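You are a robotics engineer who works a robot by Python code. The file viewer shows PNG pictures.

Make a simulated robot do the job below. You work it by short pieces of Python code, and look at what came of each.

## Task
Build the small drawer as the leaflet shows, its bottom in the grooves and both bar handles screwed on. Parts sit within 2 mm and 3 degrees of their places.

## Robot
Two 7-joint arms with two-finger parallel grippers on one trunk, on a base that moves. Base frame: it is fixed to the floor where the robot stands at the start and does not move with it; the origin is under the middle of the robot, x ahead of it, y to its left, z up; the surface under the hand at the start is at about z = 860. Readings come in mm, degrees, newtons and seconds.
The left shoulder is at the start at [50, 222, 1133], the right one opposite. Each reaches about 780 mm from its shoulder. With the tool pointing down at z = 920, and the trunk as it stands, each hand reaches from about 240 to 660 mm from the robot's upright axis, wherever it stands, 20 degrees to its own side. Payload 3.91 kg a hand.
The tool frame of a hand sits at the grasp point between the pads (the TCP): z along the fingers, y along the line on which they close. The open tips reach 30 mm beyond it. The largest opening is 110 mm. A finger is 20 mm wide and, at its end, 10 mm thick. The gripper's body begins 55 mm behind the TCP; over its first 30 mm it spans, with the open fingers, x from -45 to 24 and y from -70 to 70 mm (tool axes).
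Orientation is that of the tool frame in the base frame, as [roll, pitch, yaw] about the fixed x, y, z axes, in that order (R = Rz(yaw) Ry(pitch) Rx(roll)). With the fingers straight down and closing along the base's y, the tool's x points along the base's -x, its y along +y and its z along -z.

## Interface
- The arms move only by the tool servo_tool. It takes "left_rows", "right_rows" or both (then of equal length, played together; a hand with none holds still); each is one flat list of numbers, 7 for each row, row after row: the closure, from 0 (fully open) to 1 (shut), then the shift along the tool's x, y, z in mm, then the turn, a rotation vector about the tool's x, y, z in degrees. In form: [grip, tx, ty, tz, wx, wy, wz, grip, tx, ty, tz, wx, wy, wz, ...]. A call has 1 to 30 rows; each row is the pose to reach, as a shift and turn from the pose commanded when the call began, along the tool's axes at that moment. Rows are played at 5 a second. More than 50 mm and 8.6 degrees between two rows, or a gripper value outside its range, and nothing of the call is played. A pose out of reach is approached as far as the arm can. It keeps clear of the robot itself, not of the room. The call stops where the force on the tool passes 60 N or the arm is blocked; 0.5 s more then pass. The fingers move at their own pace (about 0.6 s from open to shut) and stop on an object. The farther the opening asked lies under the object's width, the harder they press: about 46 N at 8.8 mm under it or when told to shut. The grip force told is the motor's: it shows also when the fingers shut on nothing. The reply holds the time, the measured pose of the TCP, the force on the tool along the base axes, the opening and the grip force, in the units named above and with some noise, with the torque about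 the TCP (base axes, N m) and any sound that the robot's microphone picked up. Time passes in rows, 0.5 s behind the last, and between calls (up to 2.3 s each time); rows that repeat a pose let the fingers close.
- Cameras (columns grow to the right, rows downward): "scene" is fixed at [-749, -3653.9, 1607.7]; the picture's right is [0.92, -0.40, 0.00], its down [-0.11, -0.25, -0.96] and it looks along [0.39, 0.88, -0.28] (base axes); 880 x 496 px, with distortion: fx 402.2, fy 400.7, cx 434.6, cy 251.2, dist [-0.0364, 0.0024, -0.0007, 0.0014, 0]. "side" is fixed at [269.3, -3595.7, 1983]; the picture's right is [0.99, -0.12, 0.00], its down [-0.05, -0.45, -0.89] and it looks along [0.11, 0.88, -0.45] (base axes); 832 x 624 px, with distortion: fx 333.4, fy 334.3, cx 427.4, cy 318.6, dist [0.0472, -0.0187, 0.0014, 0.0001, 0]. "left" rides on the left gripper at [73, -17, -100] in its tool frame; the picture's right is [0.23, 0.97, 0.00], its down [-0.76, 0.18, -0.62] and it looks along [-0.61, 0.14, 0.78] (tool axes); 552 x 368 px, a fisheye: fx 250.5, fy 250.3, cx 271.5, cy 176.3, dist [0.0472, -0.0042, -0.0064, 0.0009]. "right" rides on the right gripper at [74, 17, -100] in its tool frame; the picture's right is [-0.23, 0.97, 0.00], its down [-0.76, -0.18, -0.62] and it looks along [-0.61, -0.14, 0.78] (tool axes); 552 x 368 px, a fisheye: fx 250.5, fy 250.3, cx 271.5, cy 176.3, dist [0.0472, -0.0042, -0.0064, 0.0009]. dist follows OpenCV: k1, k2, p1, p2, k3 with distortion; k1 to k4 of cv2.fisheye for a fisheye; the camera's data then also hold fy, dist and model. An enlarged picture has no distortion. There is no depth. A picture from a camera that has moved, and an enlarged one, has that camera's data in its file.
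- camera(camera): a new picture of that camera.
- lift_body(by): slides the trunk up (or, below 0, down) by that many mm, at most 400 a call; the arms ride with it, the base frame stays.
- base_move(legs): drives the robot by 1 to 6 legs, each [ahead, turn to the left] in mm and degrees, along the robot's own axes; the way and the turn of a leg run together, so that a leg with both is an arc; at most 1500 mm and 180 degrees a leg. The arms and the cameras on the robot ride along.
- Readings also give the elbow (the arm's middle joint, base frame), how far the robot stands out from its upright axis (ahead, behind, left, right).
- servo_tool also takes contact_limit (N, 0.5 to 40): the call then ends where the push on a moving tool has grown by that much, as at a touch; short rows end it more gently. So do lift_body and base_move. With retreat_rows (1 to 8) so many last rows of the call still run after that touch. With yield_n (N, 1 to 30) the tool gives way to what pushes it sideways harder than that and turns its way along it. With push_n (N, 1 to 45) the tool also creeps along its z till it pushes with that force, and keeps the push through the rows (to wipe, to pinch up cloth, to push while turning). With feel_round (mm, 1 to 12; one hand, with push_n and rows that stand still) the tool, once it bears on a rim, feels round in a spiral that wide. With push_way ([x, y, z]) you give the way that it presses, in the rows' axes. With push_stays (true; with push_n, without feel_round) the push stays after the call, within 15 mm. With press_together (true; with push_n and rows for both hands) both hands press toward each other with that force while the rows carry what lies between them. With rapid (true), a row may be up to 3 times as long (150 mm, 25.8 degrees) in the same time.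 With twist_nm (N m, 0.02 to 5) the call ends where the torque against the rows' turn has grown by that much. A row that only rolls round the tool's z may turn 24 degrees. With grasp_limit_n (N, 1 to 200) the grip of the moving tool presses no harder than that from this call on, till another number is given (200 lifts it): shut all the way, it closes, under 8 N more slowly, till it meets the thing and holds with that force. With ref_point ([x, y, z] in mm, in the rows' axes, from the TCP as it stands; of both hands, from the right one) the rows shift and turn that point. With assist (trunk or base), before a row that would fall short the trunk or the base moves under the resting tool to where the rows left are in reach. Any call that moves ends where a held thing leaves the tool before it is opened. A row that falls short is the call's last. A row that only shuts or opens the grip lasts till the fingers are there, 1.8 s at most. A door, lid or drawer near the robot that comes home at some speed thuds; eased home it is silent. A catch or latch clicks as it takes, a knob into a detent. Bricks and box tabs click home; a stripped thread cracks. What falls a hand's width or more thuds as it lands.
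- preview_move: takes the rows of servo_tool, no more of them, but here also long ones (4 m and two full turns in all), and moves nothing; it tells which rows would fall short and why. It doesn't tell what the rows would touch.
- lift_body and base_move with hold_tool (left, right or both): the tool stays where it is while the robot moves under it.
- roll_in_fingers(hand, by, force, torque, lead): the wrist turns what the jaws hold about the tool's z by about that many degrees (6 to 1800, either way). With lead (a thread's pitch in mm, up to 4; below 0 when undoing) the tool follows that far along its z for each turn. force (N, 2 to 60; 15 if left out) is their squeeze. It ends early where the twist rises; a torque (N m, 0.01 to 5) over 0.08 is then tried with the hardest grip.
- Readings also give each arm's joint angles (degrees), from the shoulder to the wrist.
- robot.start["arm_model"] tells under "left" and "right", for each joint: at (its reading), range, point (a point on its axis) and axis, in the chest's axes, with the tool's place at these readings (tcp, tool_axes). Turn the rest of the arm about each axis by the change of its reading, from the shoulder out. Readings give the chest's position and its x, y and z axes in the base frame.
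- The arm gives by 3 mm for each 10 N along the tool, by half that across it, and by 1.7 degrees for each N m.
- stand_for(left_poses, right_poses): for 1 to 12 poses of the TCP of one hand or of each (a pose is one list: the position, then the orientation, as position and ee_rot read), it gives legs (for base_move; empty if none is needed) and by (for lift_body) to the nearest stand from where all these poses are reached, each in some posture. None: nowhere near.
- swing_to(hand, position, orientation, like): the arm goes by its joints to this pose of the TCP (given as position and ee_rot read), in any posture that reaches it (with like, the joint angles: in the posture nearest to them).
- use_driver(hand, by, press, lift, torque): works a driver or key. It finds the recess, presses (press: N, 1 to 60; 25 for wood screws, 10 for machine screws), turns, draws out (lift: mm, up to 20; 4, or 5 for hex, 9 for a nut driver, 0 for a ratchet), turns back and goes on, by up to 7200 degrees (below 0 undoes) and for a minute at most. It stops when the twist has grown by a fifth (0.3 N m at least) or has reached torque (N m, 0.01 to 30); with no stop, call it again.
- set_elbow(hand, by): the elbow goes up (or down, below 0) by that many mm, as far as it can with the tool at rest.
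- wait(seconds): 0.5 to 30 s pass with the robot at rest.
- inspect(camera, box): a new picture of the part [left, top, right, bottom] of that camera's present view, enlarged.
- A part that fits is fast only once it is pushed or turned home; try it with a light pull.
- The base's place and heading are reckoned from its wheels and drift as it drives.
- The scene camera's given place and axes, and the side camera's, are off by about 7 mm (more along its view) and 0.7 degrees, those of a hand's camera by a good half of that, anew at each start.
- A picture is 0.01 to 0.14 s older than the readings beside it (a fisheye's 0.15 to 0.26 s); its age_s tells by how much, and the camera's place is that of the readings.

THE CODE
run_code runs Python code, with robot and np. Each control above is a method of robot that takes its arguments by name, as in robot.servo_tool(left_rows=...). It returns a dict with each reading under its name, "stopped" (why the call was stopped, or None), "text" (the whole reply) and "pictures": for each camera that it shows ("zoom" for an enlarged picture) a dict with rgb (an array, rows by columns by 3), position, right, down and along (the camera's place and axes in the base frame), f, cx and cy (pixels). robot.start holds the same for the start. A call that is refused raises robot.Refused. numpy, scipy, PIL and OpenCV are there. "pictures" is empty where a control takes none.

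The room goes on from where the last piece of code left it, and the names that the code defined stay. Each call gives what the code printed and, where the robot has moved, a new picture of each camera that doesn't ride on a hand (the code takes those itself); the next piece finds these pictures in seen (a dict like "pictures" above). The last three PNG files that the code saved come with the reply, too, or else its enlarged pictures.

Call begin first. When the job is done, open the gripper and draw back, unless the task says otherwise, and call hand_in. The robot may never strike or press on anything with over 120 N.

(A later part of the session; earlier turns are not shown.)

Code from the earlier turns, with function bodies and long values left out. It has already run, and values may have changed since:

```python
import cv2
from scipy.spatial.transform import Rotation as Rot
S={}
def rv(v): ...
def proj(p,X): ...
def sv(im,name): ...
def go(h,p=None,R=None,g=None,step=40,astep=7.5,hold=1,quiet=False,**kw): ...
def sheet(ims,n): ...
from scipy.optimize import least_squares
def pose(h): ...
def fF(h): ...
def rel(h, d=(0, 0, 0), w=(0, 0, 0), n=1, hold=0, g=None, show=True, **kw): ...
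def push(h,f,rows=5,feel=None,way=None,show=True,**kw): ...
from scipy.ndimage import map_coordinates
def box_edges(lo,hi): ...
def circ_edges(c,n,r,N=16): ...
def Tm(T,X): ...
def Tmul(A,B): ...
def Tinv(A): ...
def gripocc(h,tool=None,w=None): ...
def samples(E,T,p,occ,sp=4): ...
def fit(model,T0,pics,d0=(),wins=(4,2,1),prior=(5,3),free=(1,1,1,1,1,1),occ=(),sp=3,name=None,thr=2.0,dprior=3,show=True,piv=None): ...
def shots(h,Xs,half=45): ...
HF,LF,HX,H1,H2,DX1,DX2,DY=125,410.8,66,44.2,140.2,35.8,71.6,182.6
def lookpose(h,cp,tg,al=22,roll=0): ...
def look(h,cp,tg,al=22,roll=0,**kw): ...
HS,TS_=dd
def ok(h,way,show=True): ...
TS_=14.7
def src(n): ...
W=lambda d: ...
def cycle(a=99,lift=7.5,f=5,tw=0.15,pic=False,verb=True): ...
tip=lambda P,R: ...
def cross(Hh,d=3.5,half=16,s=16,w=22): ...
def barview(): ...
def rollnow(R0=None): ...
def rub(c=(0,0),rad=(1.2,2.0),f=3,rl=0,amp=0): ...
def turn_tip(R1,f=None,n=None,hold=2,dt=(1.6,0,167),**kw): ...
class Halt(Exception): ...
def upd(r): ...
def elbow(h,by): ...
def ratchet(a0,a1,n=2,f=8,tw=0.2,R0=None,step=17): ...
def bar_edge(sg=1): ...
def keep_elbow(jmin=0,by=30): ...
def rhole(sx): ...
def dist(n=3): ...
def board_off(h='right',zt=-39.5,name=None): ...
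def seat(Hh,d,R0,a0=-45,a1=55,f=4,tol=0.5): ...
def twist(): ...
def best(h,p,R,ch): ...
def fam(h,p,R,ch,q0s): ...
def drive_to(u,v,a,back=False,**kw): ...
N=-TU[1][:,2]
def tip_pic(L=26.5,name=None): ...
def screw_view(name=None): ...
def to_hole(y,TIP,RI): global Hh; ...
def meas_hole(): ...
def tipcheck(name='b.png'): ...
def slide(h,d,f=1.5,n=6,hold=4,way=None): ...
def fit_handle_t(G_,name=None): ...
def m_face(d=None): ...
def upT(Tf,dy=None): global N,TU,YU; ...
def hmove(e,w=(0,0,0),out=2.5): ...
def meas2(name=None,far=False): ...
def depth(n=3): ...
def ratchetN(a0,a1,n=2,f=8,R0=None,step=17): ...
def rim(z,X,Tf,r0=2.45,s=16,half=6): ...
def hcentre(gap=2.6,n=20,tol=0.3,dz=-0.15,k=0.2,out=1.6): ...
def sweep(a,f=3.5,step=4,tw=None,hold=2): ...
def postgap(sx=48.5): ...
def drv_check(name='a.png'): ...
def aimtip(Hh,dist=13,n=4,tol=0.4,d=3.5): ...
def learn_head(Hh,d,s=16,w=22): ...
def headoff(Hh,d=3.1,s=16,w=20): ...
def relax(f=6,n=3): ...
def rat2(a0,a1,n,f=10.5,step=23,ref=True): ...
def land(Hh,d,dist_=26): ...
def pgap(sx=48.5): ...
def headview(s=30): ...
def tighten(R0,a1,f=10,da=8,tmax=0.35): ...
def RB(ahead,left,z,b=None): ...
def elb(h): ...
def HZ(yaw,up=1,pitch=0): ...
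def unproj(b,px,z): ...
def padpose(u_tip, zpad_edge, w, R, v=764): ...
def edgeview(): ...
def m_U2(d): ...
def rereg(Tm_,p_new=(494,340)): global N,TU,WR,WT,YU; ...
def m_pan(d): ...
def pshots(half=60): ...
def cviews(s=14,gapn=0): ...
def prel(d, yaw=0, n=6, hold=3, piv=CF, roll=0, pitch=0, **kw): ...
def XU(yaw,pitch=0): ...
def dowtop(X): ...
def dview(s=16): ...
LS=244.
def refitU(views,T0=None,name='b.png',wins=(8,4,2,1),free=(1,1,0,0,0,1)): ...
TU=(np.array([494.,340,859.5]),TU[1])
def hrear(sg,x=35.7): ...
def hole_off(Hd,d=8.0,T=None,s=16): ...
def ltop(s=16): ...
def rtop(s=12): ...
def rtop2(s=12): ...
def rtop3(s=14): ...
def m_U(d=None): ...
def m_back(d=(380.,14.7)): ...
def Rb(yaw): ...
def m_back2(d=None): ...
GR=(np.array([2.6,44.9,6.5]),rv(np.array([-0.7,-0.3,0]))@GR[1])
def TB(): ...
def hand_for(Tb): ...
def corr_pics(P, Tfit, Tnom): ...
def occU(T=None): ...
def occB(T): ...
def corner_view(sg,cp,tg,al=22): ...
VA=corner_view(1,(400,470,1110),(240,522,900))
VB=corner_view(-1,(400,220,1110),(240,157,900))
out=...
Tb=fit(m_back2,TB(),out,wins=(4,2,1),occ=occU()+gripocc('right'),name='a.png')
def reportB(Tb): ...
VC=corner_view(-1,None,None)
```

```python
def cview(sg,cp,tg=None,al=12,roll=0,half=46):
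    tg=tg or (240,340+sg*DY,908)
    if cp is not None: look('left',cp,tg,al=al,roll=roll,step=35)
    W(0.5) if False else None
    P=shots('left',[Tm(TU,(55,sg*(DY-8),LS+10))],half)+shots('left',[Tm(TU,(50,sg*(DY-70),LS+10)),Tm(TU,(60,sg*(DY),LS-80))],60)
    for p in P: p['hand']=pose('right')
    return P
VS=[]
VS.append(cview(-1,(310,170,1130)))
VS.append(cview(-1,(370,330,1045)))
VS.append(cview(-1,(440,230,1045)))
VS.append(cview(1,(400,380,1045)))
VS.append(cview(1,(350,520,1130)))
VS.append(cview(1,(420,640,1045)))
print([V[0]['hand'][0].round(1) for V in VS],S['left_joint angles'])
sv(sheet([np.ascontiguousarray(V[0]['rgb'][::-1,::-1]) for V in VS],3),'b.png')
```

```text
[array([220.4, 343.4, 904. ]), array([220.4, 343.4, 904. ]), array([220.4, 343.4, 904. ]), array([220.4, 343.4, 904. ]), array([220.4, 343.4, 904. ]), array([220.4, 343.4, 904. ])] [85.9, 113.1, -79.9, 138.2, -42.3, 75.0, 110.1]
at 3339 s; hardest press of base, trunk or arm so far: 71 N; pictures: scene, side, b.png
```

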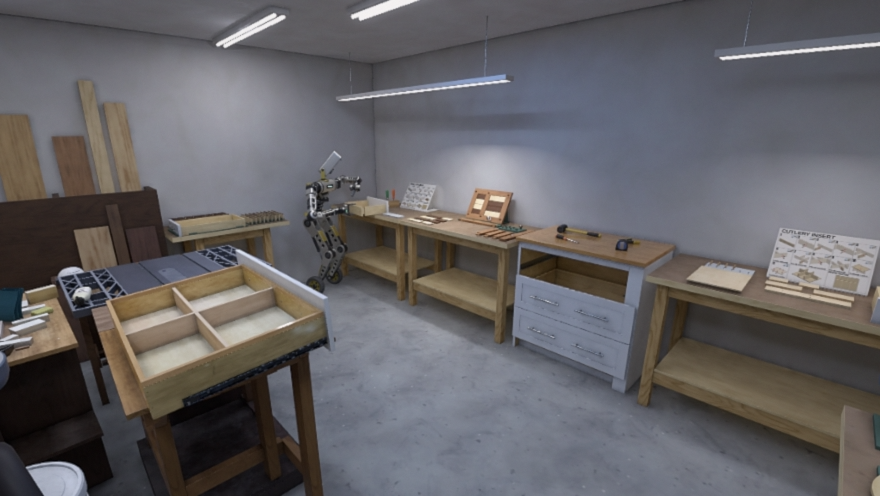

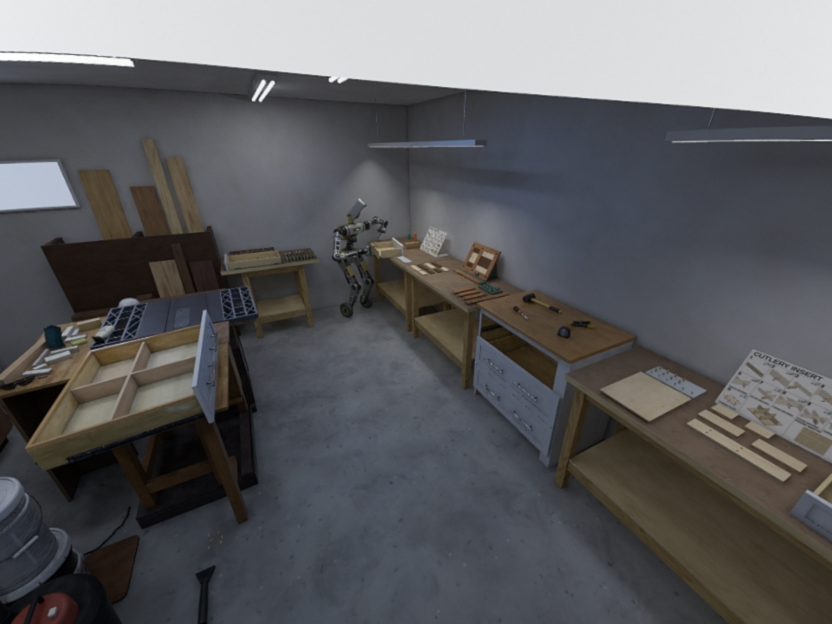

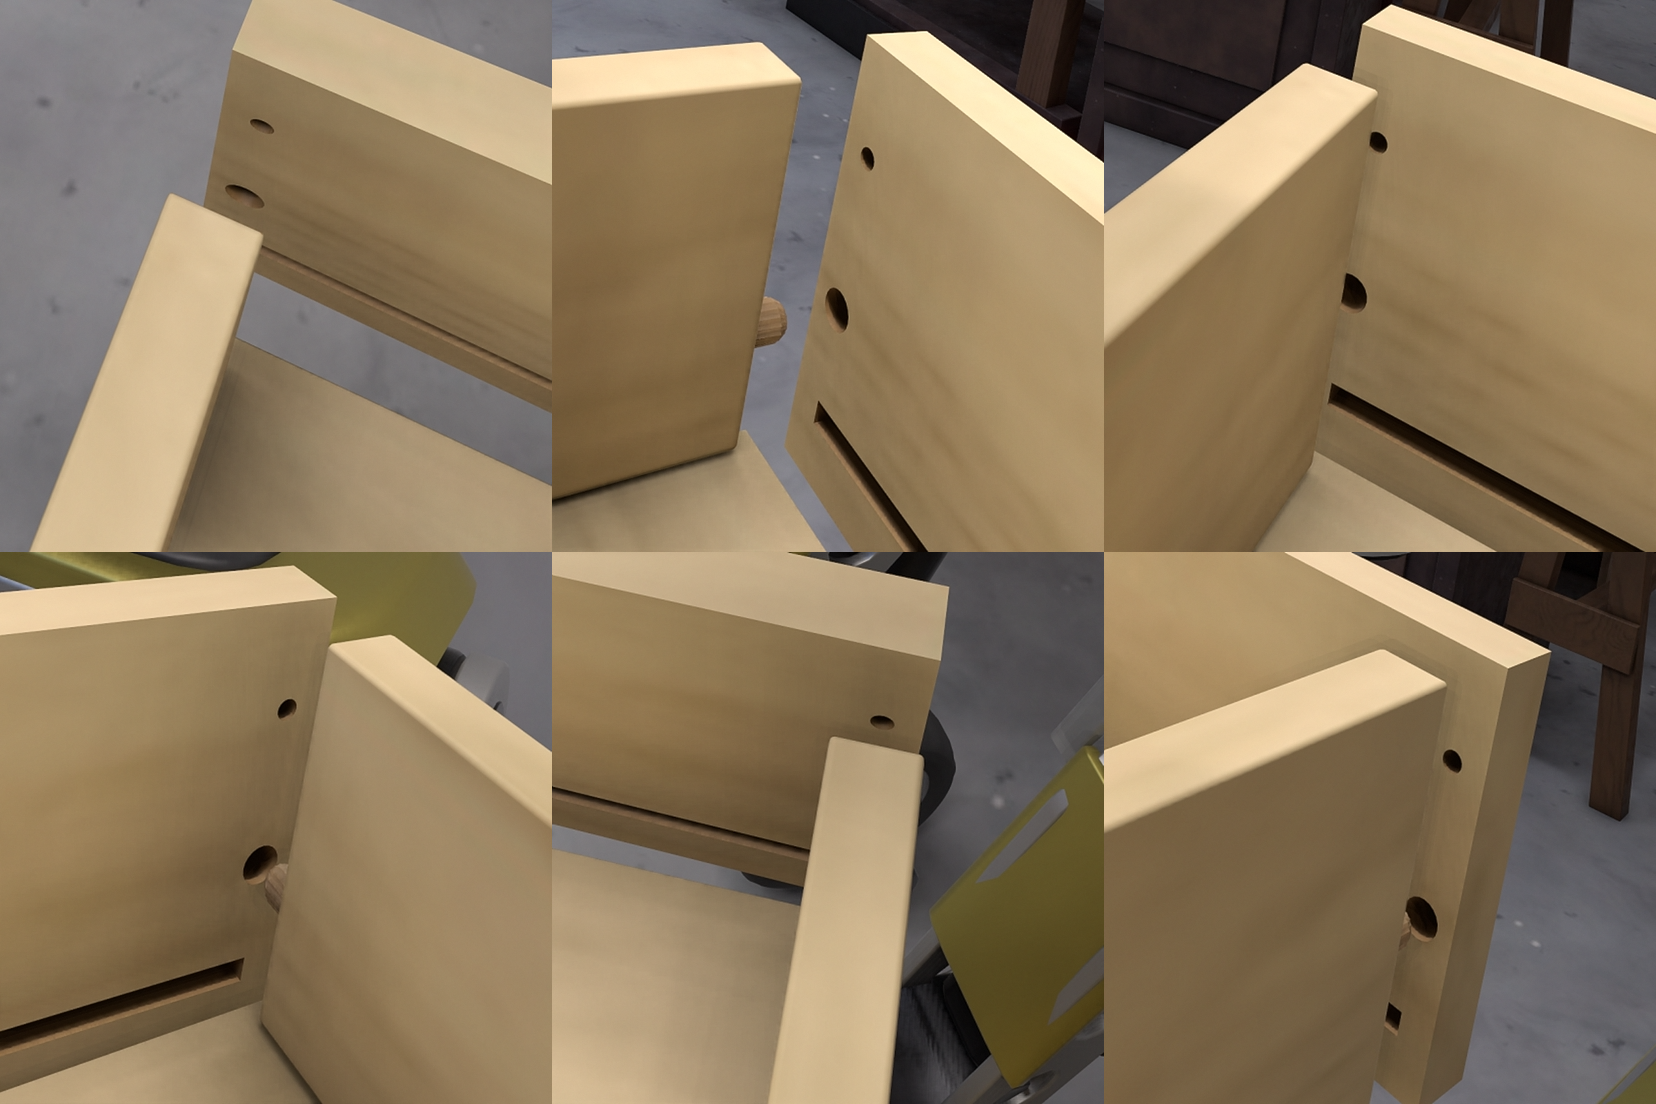

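```python
def px(tile,x,y,V=None):
    p=(V or VS)[tile][0]; H,Wd=p['rgb'].shape[:2]; x-=552*(tile%3); y-=552*(tile//3); s=Wd/552
    return np.array([Wd-1-x*s,H-1-y*s])
print(VS[0][0]['rgb'].shape)
LB=190.2
def bk(sg,n): return {'ti':(HS,sg*LB,0),'to':(HS,sg*LB,14.7),'p':(68,sg*DY,0),'h':(35.7,sg*DY,0),'li':(0,sg*LB,0)}[n]
def sd(sg,n): return {'so':(HS,sg*(DY+TS_/2),LS),'si':(HS,sg*(DY-TS_/2),LS)}[n]
PK=[(0,-1,dict(ti=(233,49),p=(262,126),h=(244.5,196),so=(171,193.5),si=(263,235))),
(1,-1,dict(ti=(867,34),to=(926,31),p=(867.5,158),h=(836.5,310),li=(785,446),so=(763,42),si=(801,79))),
(2,-1,dict(ti=(1364,23),to=(1392,5),p=(1378.5,142),so=(1306,63),si=(1377,92))),
(3,1,dict(ti=(336,597),to=(293,566),p=(287,708),si=(330,646),so=(391,634))),
(4,1,dict(ti=(941,660),to=(949,587),p=(882,722),si=(831,737),so=(923,756))),
(5,1,dict(ti=(1508,668),to=(1550,652),p=(1452,761),si=(1383,649),so=(1446,685)))]
def dT(T,x,piv=None):
    piv=T[0] if piv is None else piv; dR=rv(x[3:6]); return (dR@(T[0]-piv)+piv+x[:3],dR@T[1])
def camfix(p,x,X):
    # world point as seen with camera correction x
    c=p['position']; return proj(p,(np.atleast_2d(X)-c)@rv(x[3:6]).T+c+x[:3])
Tb0=TB()
def rs(x):
    Tb=dT(Tb0,x[:6]); o=[]
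    for t,sg,D in PK:
        p=VS[t][0]; c=x[6+6*t:12+6*t]
        for n,q in D.items():
            X=Tm(TU,sd(sg,n))+[0,sg*x[42]/2,0] if n[0]=='s' else Tm(Tb,bk(sg,n))
            o+=list((camfix(p,c,X)[0]-px(t,*q))/1.0)
        o+=list(c[:3]/1.2)+list(c[3:]/0.3)
    return np.array(o+list(x[:3]/5)+list(x[3:6]/2)+[x[42]/1.])
s=least_squares(rs,np.zeros(43)); x=s.x; print(np.sqrt(np.mean(s.fun**2)),x[:6].round(2),x[42]); print(x[6:42].reshape(6,6).round(2))
Tb1=dT(Tb0,x[:6]); reportB(Tb1); XC=x[6:42].reshape(6,6).copy()
```

```text
(552, 552, 3)
0.8615717129942628 [ 4.02 -0.06 -0.32 -0.3  -1.38 -0.96] 0.3961026722432546
[[ 0.22  0.84 -0.36 -0.04  0.11 -0.06]
 [ 0.72  0.69  0.92  0.44  0.04 -0.03]
 [ 0.59  0.15  0.19 -0.05  0.01 -0.33]
 [-0.48 -0.63  0.5  -0.    0.08  0.5 ]
 [-1.41 -0.77  1.01  0.1   0.21  0.08]
 [-0.75  0.34 -0.22  0.24  0.01 -0.09]]
1 hole - rear end [-16.19   0.83  -1.24] pilot [-17.08   0.96  -1.25]
-1 hole - rear end [-22.6    0.89  -0.02] pilot [-23.49   1.01  -0.03]
rot [-0.2  -1.58 -1.  ]
at 3339 s; hardest press of base, trunk or arm so far: 71 N; pictures: none, as the robot has not moved
```

```python
def e_back(d):
    g0,g1=d[0],d[1]; L=d[2]
    E=box_edges((0,-L,0),(HS,L,14.7)); n=np.array([0,0,-1.])
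    for y in(-DY,DY): E+=circ_edges((d[3],y,0),n,d[4],12)+circ_edges((68,y,0),n,2.25,10)
    E+=[(np.array([g1,-178.,0]),np.array([g1,178.,0]),n,n)]
    return E
def e_sides(d):
    E=[]
    for sg in(-1,1):
        y=sg*(DY+d[5]/2); E+=[e for e in box_edges((0,y-TS_/2,0),(HS,y+TS_/2,LS)) if not(e[0][0]==0 and e[1][0]==0)]
    n=np.array([1.,0,0]); E+=[(np.array([d[7],-172.,LS+d[6]]),np.array([d[7],172.,LS+d[6]]),n,n)]
    return E
D0=np.array([10,14.8,190.2,35.7,4.1,0,4.7,14.3]); DP=np.array([1,1,.3,.3,.3,.7,1.5,.7])
def bundle(VS,Tb0,XC=None,wins=(1.5,0.8,0.6),d0=None,name='a.png',dfree=1,sp=2):
    d0=D0 if d0 is None else d0
    nV=len(VS); x=np.zeros(6+6*nV+8); 
    if XC is not None: x[6:6+6*nV]=np.ravel(XC)
    def parts(x): d=d0+x[-8:]*dfree; return [(e_back(d),dT(Tb0,x[:6])),(e_sides(d),TU)]
    def pj(p,c,X): return camfix(p,c,X)
    for win in wins:
        M=[]; Ps=parts(x); Tb=Ps[0][1]
        oc=[occU()+gripocc('right',VS[0][0]['hand']),occB(Tb)+occU()+gripocc('right',VS[0][0]['hand'])]
        for t,V in enumerate(VS):
            c=x[6+6*t:12+6*t]
            for p in V:
                if 'g' not in p: p['g']=cv2.GaussianBlur(p['rgb'].astype(np.float32),(0,0),1.0)
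                for b,(E,T) in enumerate(Ps):
                    sm=samples(E,T,p,oc[b],sp)
                    if not sm: continue
                    J=np.array([s[0] for s in sm]); tt=np.array([s[1] for s in sm])[:,None]
                    A=np.array([e[0] for e in E])[J];B=np.array([e[1] for e in E])[J]; X=Tm(T,A+(B-A)*tt); D=(B-A)@T[1].T; D/=np.linalg.norm(D,axis=1)[:,None]
                    uv=pj(p,c,X); tv=pj(p,c,X+D*0.5)-uv; tv/=np.linalg.norm(tv,axis=1)[:,None]+1e-9; nv=np.stack([-tv[:,1],tv[:,0]],1)
                    sc=p['f']/((X-p['position'])@p['along']); K=int(np.ceil(win*sc.max()))+2; ks=np.arange(-K,K+1); prof=0
                    for o in(-1.5,0,1.5):
                        Q=uv[:,None,:]+ks[None,:,None]*nv[:,None,:]+o*tv[:,None,:]
                        prof=prof+np.stack([map_coordinates(p['g'][...,ch],[Q[...,1],Q[...,0]],order=1,mode='nearest') for ch in range(3)],-1)/3
                    gr=np.linalg.norm(np.gradient(prof,axis=1),axis=2)/1.73
                    w=gr*np.exp(-0.5*(ks[None]/(win*sc[:,None]))**2)*(np.abs(ks)[None]<=win*sc[:,None]+1); w[:,0]=w[:,-1]=0; i=np.clip(w.argmax(1),1,2*K-1); r_=np.arange(len(i))
                    g0,g1,g2=gr[r_,i-1],gr[r_,i],gr[r_,i+1]; off=np.clip(0.5*(g0-g2)/np.minimum(g0-2*g1+g2,-1e-6),-1,1); k=(g1>2)&(g1>=0.9*np.maximum(g0,g2))
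                    if k.any(): M.append((t,p,b,J[k],tt[k],(uv+(ks[i]+off)[:,None]*nv)[k],nv[k],sc[k]))
        def rs(x,pr=True):
            Ps=parts(x); AB=[(np.array([e[0] for e in E]),np.array([e[1] for e in E]),T) for E,T in Ps]; o=[]
            for t,p,b,J,tt,q,nv,sc in M:
                A,B,T=AB[b]; o.append(((pj(p,x[6+6*t:12+6*t],Tm(T,A[J]+(B[J]-A[J])*tt))-q)*nv).sum(1)/sc)
            if pr:
                C=x[6:-8].reshape(-1,6); o+=[(C[:,:3]/1.2*.3).ravel(),(C[:,3:]/.3*.3).ravel(),x[:3]/5*.3,x[3:6]/2*.3,x[-8:]/DP*.3]
            return np.concatenate(o)
        x=least_squares(rs,x,loss='cauchy',f_scale=0.2,max_nfev=25).x
    r=rs(x,False); print('bundle n=%d med=%.2f in0.3=%.0f%%'%(len(r),np.median(np.abs(r)),100*np.mean(np.abs(r)<0.3)),'dims',(d0+x[-8:]*dfree).round(2))
    Ps=parts(x); ims=[]
    for t,V in enumerate(VS):
        p=V[0]; im=p['rgb'].copy()
        for b,(E,T) in enumerate(Ps):
            sm=samples(E,T,p,oc[b],sp)
            if sm:
                for u,v in pj(p,x[6+6*t:12+6*t],Tm(T,[E[j][0]+(E[j][1]-E[j][0])*s for j,s in sm])): cv2.circle(im,(int(round(u)),int(round(v))),1,((255,0,0),(0,0,255))[b],-1)
        for sg in(1,-1):
            C=[hrear(sg)+[-10.3,3*np.cos(a),3*np.sin(a)] for a in np.linspace(0,6.28,12)]
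            for u,v in pj(p,x[6+6*t:12+6*t],C):
                if abs(u)<2000 and abs(v)<2000: cv2.circle(im,(int(round(u)),int(round(v))),1,(0,200,0),-1)
        ims.append(cv2.resize(im[::-1,::-1],(552,552)))
    if name: sv(sheet(ims,min(3,len(ims))),name)
    return Ps[0][1],x[6:-8].reshape(-1,6),d0+x[-8:]*dfree
import time; t0=time.time()
Tb2,XC2,D1=bundle(VS,Tb1,XC); reportB(Tb2); print(XC2.round(2),time.time()-t0)
```

```text
bundle n=4659 med=0.03 in0.3=98% dims [ 10.    16.35 189.99  35.85   3.83   0.32   5.59  16.09]
1 hole - rear end [-16.92   0.91  -1.06] pilot [-17.24   1.05  -1.06]
-1 hole - rear end [-23.09   0.96   0.51] pilot [-23.42   1.11   0.51]
rot [-0.25 -0.58 -0.97]
[[-0.93  0.61  3.64  0.09 -0.59  0.12]
 [-0.01  4.48  1.98  0.04 -0.5   0.44]
 [ 1.35  2.33  2.59 -0.   -0.43  0.2 ]
 [-0.53 -3.14  2.51 -0.16 -0.16  0.03]
 [-3.42 -0.96  4.23  0.12 -0.67  0.08]
 [-1.68  2.    1.94  0.09 -0.6   0.2 ]] 22.58938503265381
at 3339 s; hardest press of base, trunk or arm so far: 71 N; pictures: a.png
```

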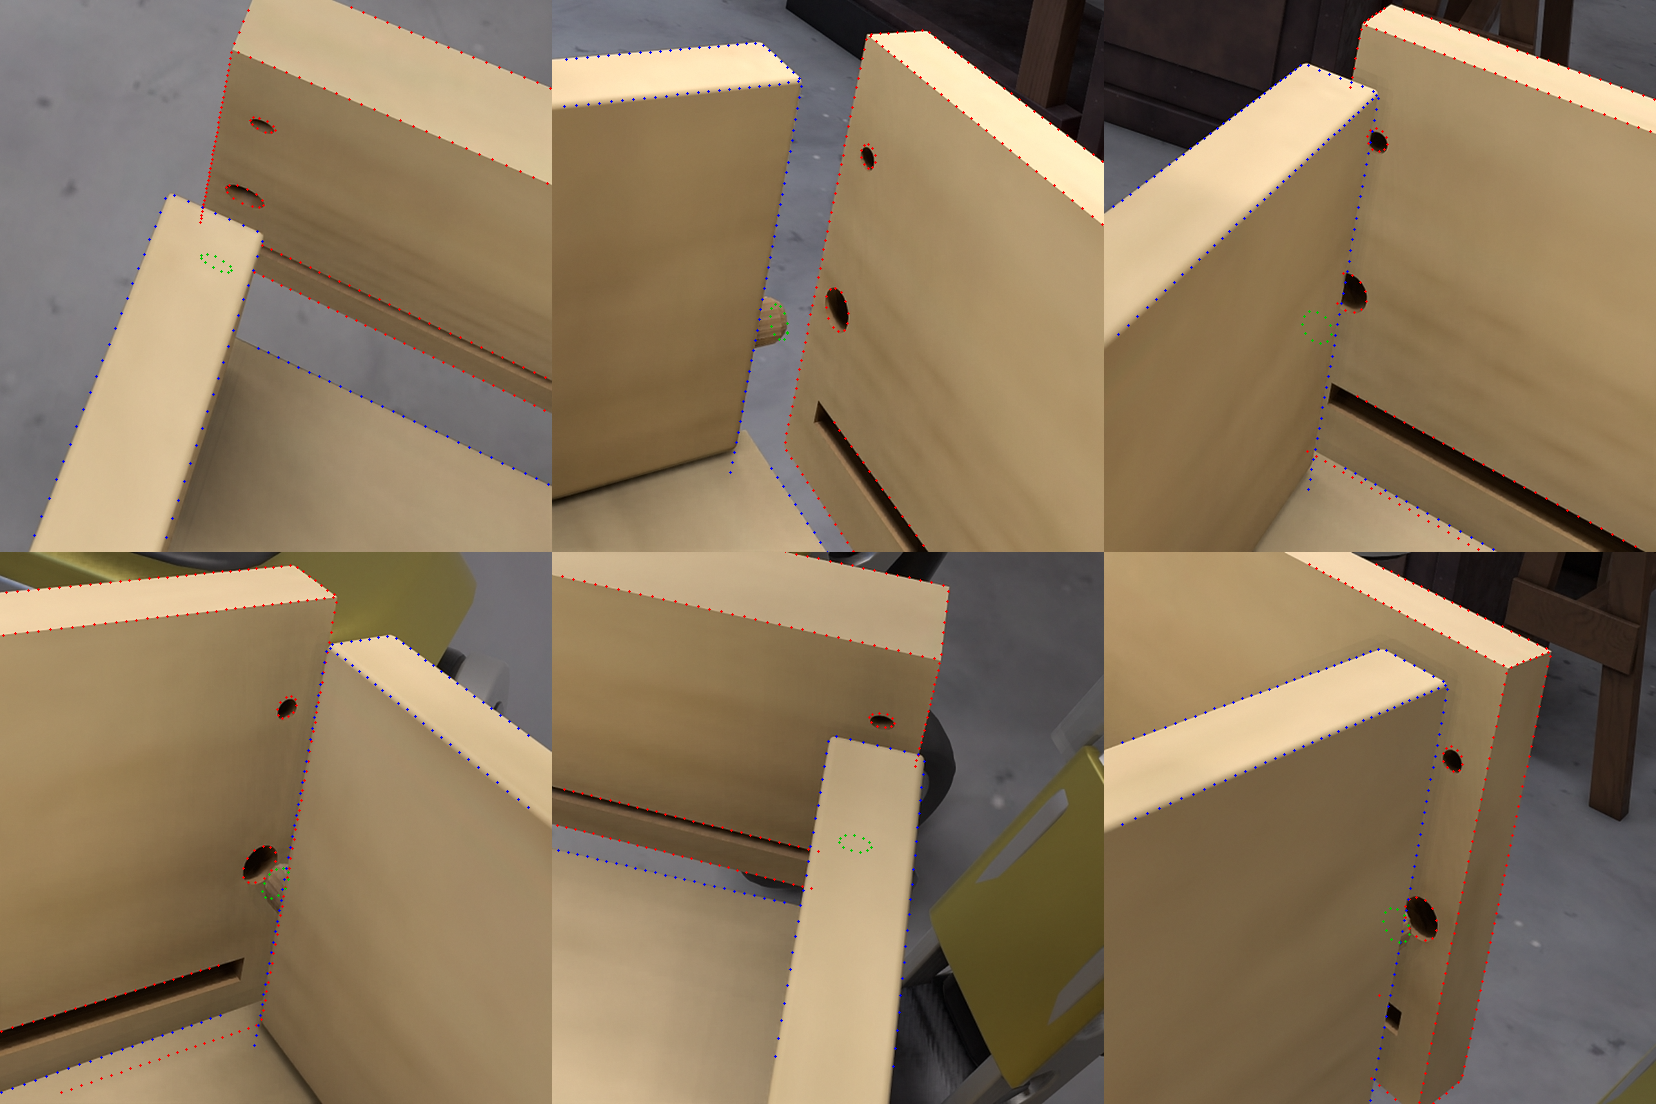

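```python
GR_old=GR
hp=np.mean([V[0]['hand'][0] for V in VS],0); hR=Rot.from_matrix([V[0]['hand'][1] for V in VS]).mean().as_matrix()
GR=Tmul(Tinv((hp,hR)),Tb2); print(GR)
def meanpose(h,n=3):
    P=[];Rs=[]
    for i in range(n):
        upd(robot.wait(seconds=0.5)); p,R=pose(h); P.append(p); Rs.append(R)
    return np.mean(P,0),Rot.from_matrix(Rs).mean().as_matrix()
def errB(T,gap):
    Tb=Tmul(T,GR); return np.array([Tm(Tb,(35.7,sg*DY,0))-hrear(sg)+[gap,0,0] for sg in(1,-1)]),np.degrees(Rot.from_matrix(Tb[1]@TU[1].T).as_rotvec())
def fineB(gap,n=16,tol=(0.8,0.35,0.4),first=True):
    ph,Rh=hand_for((Tm(TU,(0,0,LS+gap)),TU[1]))
    if first: go('right',ph,Rh,hold=2,quiet=True,step=5)
    E=[]; off=np.zeros(6)
    for i in range(n):
        q,Q=pose('right'); e,w=errB((q,Q),gap); print(i,e.round(2).tolist(),w.round(2),fF('right').round(1))
        if np.all(np.abs(e)<np.array(tol)) and abs(w[1])<0.6: return True
        E.append(np.r_[q-ph,np.degrees(Rot.from_matrix(Q@Rh.T).as_rotvec())]-off); k=len(E[-8:])
        d=-np.mean(E[-8:],0)*k/(k+0.8)-off
        if np.linalg.norm(d[:3])<1.05: d[0]=1.1*(-1 if (off+np.mean(E,0))[0]>0 else 1)
        off+=d; r=rel('right',d[:3],d[3:],hold=2,show=False)
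        if r['stopped']: return False
    return False
print(fineB(13.5))
```

```text
(array([ 2.6 , 44.92,  9.27]), array([[-0.01, -1.  , -0.01],
       [-1.  ,  0.01, -0.01],
       [ 0.01,  0.01, -1.  ]]))
0 [[-1.65, 0.2, 0.81], [-0.16, 0.21, -0.14]] [ 0.15 -0.16  0.23] [ 0.6 -0.2  0.3]
1 [[-0.02, -2.19, -0.49], [1.47, -2.19, -1.44]] [ 0.15 -0.16  0.23] [ 0.2 -0.5  0.4]
2 [[0.32, 0.07, -1.23], [-0.08, 0.07, -0.23]] [-0.16  0.33 -0.06] [-0.6  0.  -0.2]
3 [[1.95, 0.05, -0.22], [1.55, 0.05, 0.14]] [-0.06  0.34 -0.06] [-0.3  0.9 -0.3]
4 [[0.6, 0.44, -1.12], [0.2, 0.44, -0.76]] [-0.06  0.34 -0.06] [ 0.1  0.3 -0.5]
5 [[-0.89, 0.65, -0.12], [-1.29, 0.65, 0.24]] [-0.06  0.34 -0.06] [ 0.2  1.1 -0.1]
6 [[0.13, -1.3, 1.28], [-0.28, -1.3, 1.64]] [-0.06  0.34 -0.06] [-0.3 -0.6 -0.3]
7 [[0.97, 0.26, 0.38], [0.57, 0.26, 0.74]] [-0.06  0.34 -0.06] [0.2 0.2 0. ]
8 [[0.95, 0.16, 0.18], [0.55, 0.16, 0.54]] [-0.06  0.34 -0.06] [0.6 0.2 0.3]
9 [[-1.77, 0.01, -0.6], [-1.55, 0.01, -0.91]] [ 0.05 -0.16  0.03] [-0.3 -0.1 -0.9]
10 [[-0.01, -0.27, 0.78], [0.21, -0.27, 0.47]] [ 0.05 -0.06  0.03] [-0.1  0.2  0.7]
11 [[-0.94, 0.04, 0.4], [-0.73, 0.04, 0.09]] [ 0.05 -0.16  0.03] [-1.3 -0.1 -0.5]
12 [[0.09, -0.29, 1.08], [0.31, -0.29, 0.77]] [ 0.05 -0.06  0.03] [-0.1  0.  -0.4]
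13 [[-0.29, -0.72, 0.9], [-0.07, -0.72, 0.59]] [ 0.05 -0.16  0.03] [-0.1  0.8 -0.2]
14 [[1.01, 0.64, -0.22], [1.23, 0.64, -0.53]] [ 0.05 -0.06  0.03] [-0.3  0.2  0.8]
15 [[-0.69, 0.29, 0.7], [-0.47, 0.29, 0.39]] [ 0.05 -0.16  0.03] [ 0.5 -0.5  0.2]
False
at 3352 s; hardest press of base, trunk or arm so far: 71 N; pictures: scene, side
```

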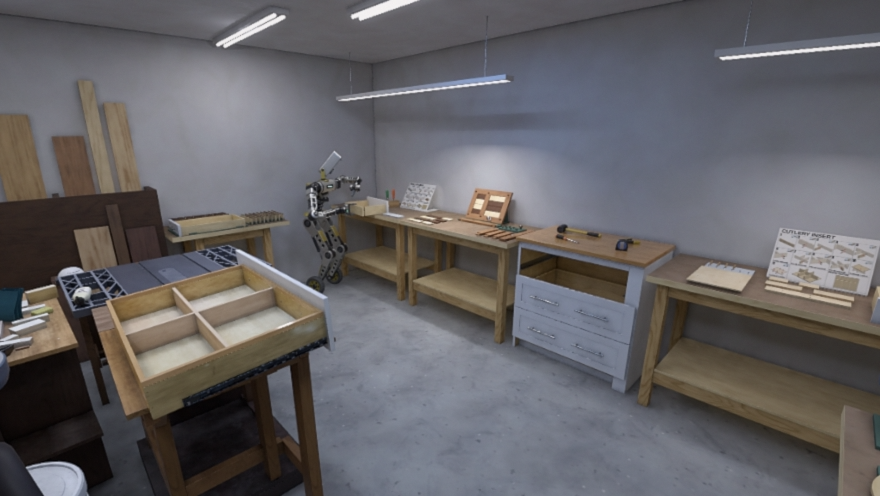

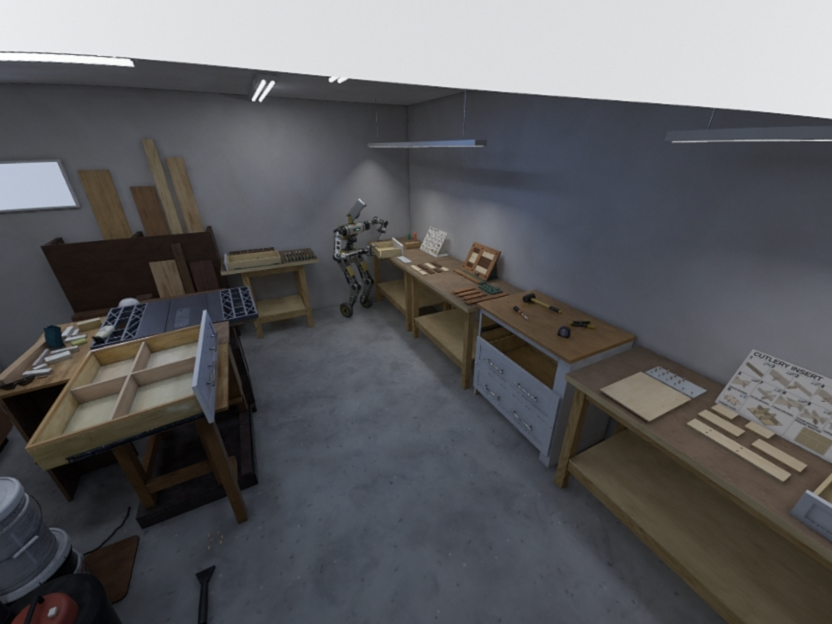

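```python
r=rel('right',(0,-0.29,-0.55),hold=2); e,w=errB(pose('right'),13.5); print(e.round(2),w.round(2))
```

```text
t=3353 stop=None | r p=[227.2 340.8 904.9] z=[1.    0.011 0.007] x=[ 0.01 -1.   -0.01] F=[ 0.1  0.8 -0.7] T=[ 0.02 -0.    0.02] w=89.6 g=46
   hardest press of base, trunk or arm so far: 71 N
[[ 0.16 -1.43  0.68]
 [ 0.38 -1.43  0.37]] [ 0.05 -0.06  0.03]
at 3353 s; hardest press of base, trunk or arm so far: 71 N; pictures: scene, side
```

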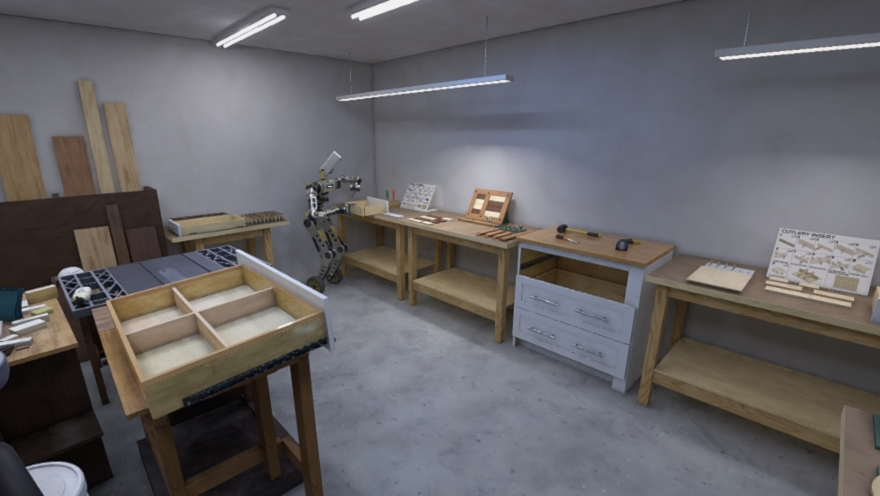

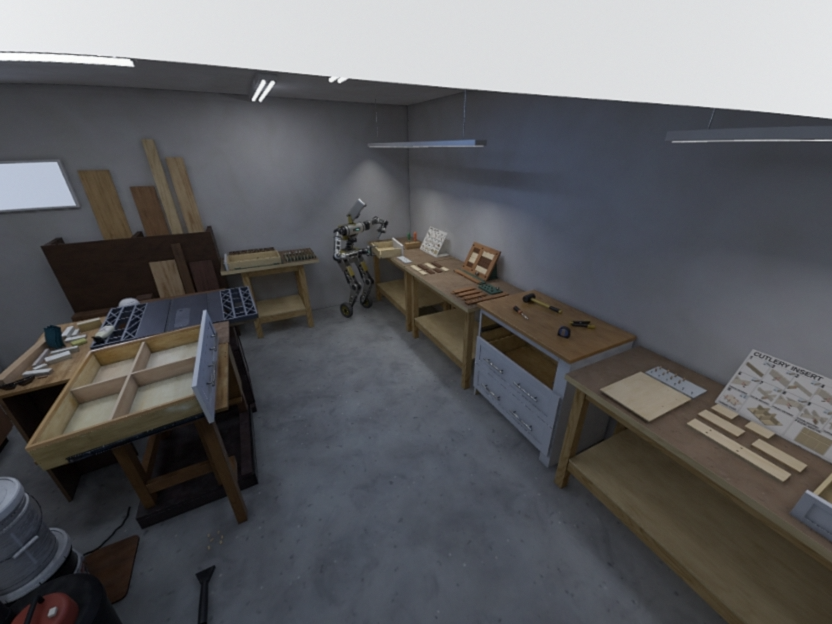

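```python
look('left',(440,470,1090),(240,420,908),al=12)
look('left',(400,340,1070),(240,340,908),al=12)
def trimB(gap,n=25,tol=(1.3,0.33,0.38)):
    E=[]; off=np.zeros(3)
    for i in range(n):
        e,w=errB(pose('right'),gap); m=e.mean(0)
        if np.all(np.abs(e)<np.array(tol)): print('ok',i,e.round(2).tolist(),w.round(2)); return True
        E.append(m-off); k=len(E[-10:]); d=-np.mean(E[-10:],0)*k/(k+1.5)-off
        if np.linalg.norm(d)<0.6: d[0]=0.6*(-1 if (off+np.mean(E,0))[0]>0 else 1)
        off+=d; r=rel('right',d,hold=2,show=False)
        if r['stopped']: return False
    print('no',e.round(2).tolist(),w.round(2)); return False
trimB(13.5)
def both(name='b.png',half=40):
    P=shots('left',[Tm(TU,(50,sg*(DY-5),LS+6)) for sg in(-1,1)],half)
    sv(sheet([cv2.resize(np.ascontiguousarray(p['rgb'][::-1,::-1]),(800,800),interpolation=cv2.INTER_CUBIC) for p in P],2),name); return P
both();
```

```text
ok 4 [[-0.31, 0.2, 0.18], [-0.09, 0.2, -0.13]] [ 0.05 -0.06  0.03]
at 3358 s; hardest press of base, trunk or arm so far: 71 N; pictures: scene, side, b.png
```

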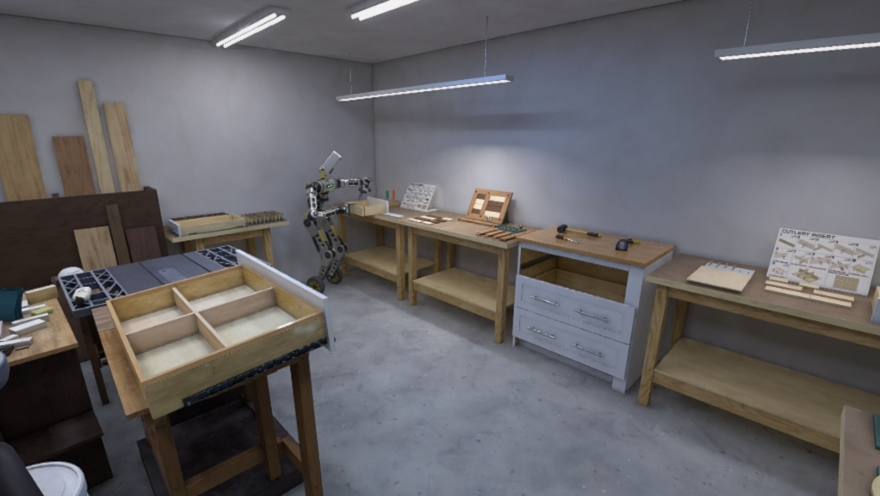

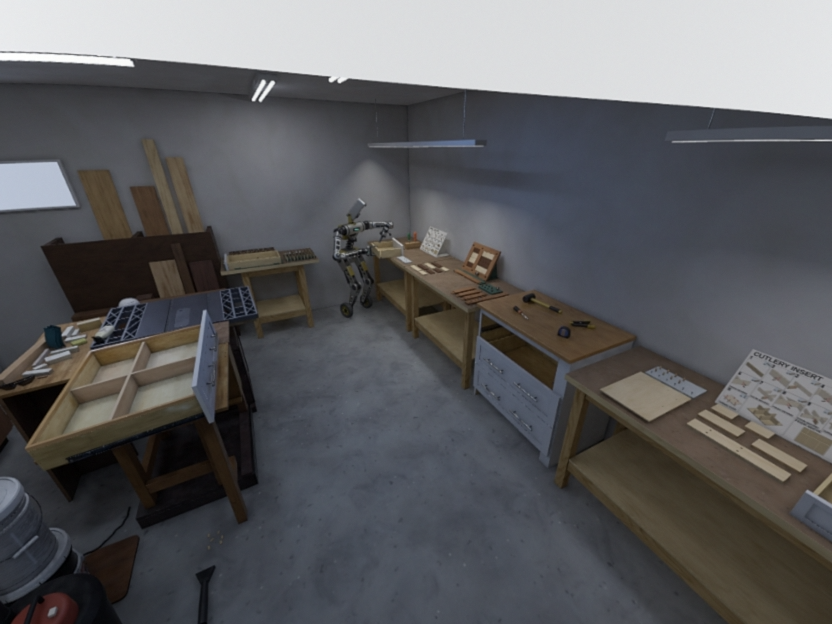

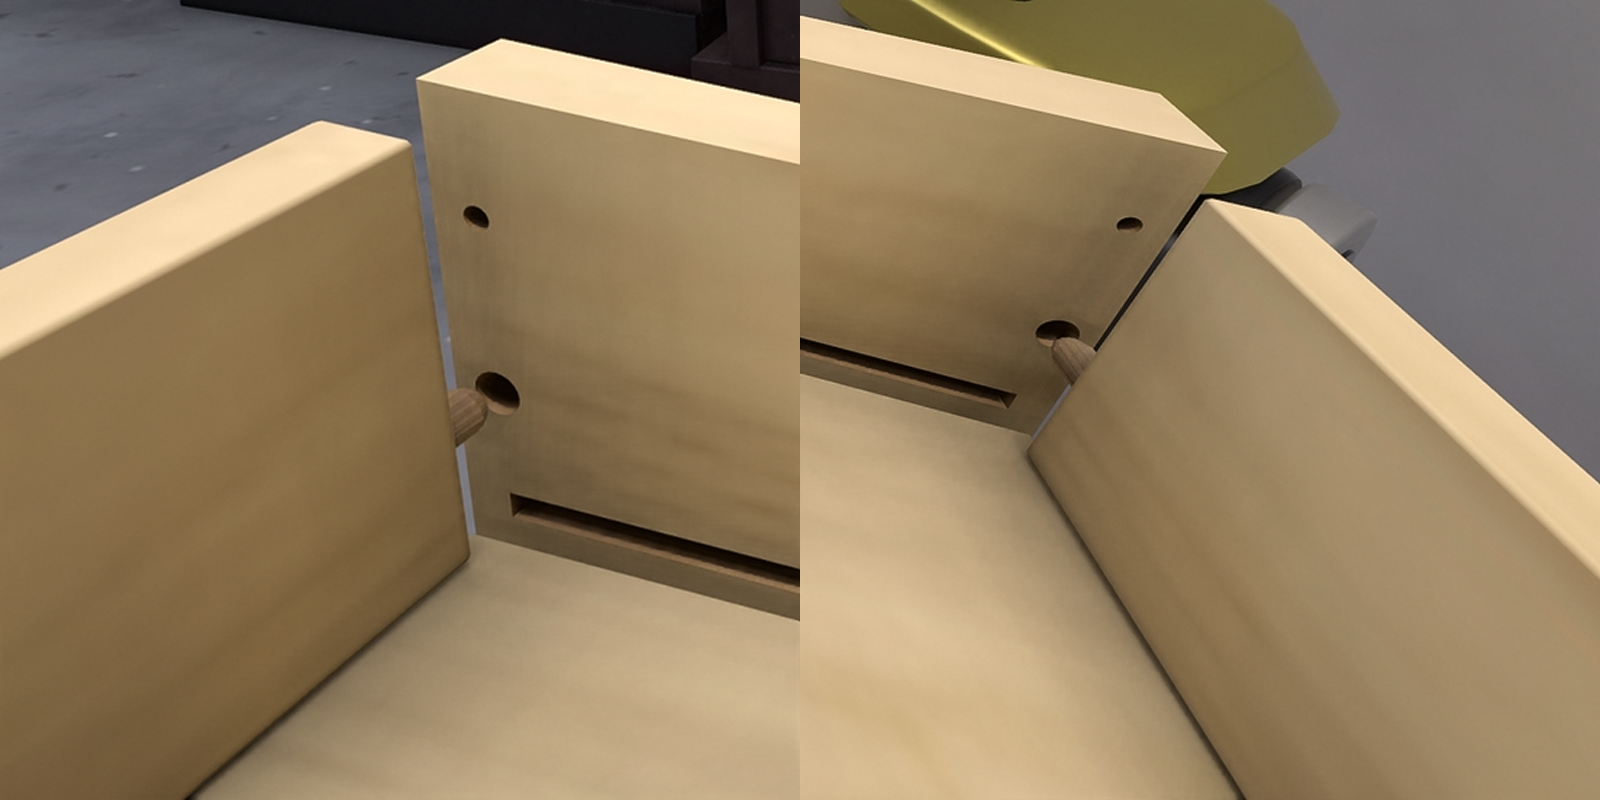

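```python
r=push('right',2.5,rows=3,way=N); e,w=errB(pose('right'),0); print(e.round(2).tolist(),w.round(2)); both();
```

```text
t=3359 stop=None | r p=[229.3 341.7 904.5] z=[1.    0.011 0.009] x=[ 0.01 -1.   -0.01] F=[-0.3  0.8  0.4] T=[0.02 0.03 0.  ] w=89.6 g=46
   hardest press of base, trunk or arm so far: 71 N
[[-11.18, -0.46, 0.3], [-10.96, -0.46, -0.01]] [ 0.05 -0.16  0.03]
at 3359 s; hardest press of base, trunk or arm so far: 71 N; pictures: scene, side, b.png
```

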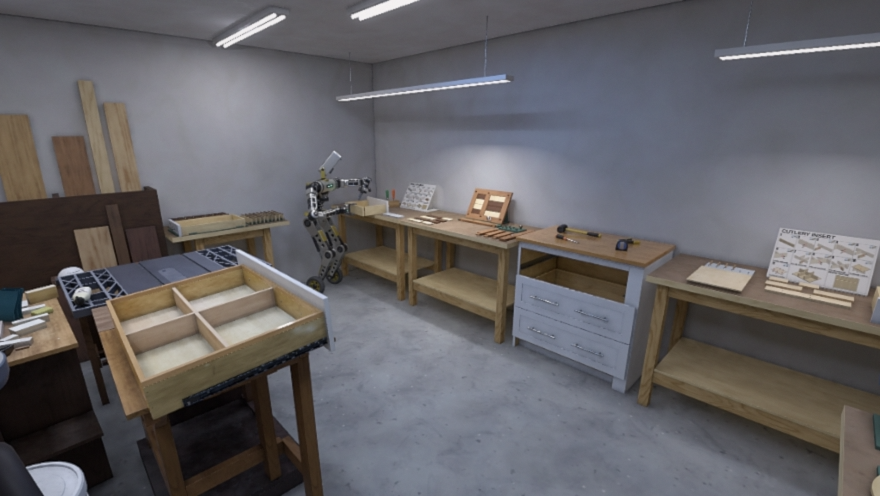

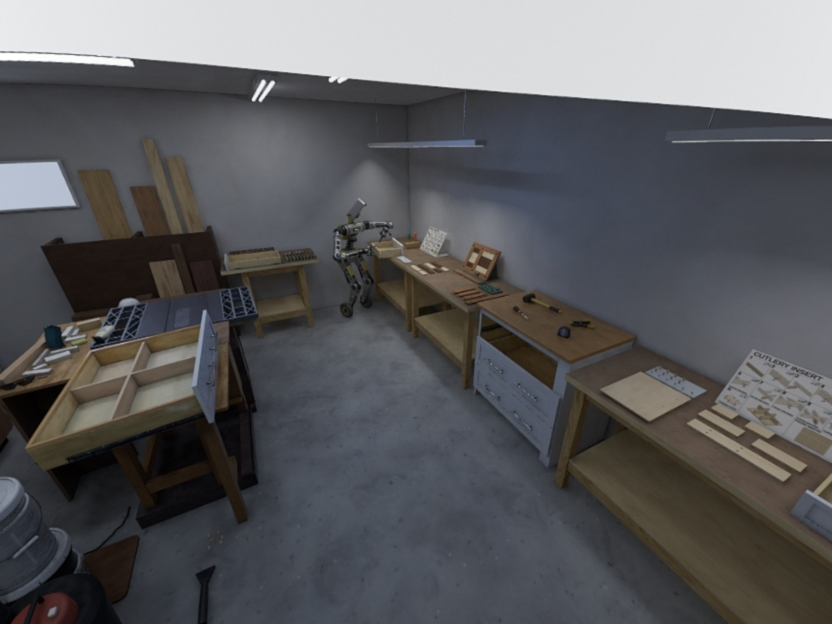

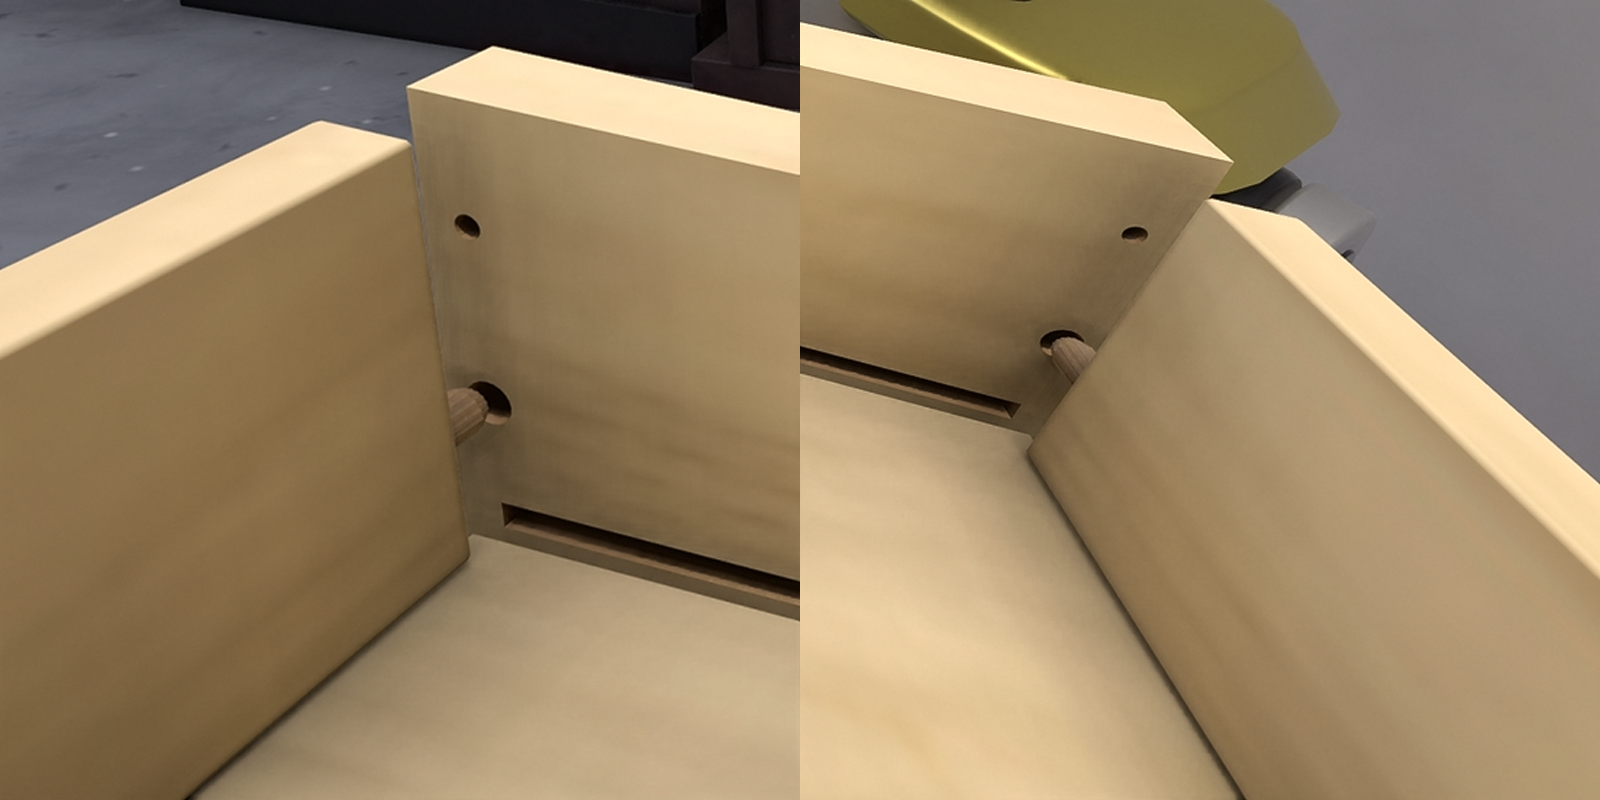

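```python
r=push('right',2.5,rows=6,way=N); e,w=errB(pose('right'),0); print(e.round(2).tolist(),w.round(2)); both();
```

```text
t=3361 stop=None | r p=[231.4 342.4 904.6] z=[1.    0.011 0.007] x=[ 0.01 -1.   -0.01] F=[-2.  -2.3  1.1] T=[0.04 0.04 0.01] w=89.6 g=46
   hardest press of base, trunk or arm so far: 71 N
[[-9.11, 0.24, 0.69], [-8.89, 0.24, -0.25]] [ 0.15 -0.06  0.03]
at 3361 s; hardest press of base, trunk or arm so far: 71 N; pictures: scene, side, b.png
```

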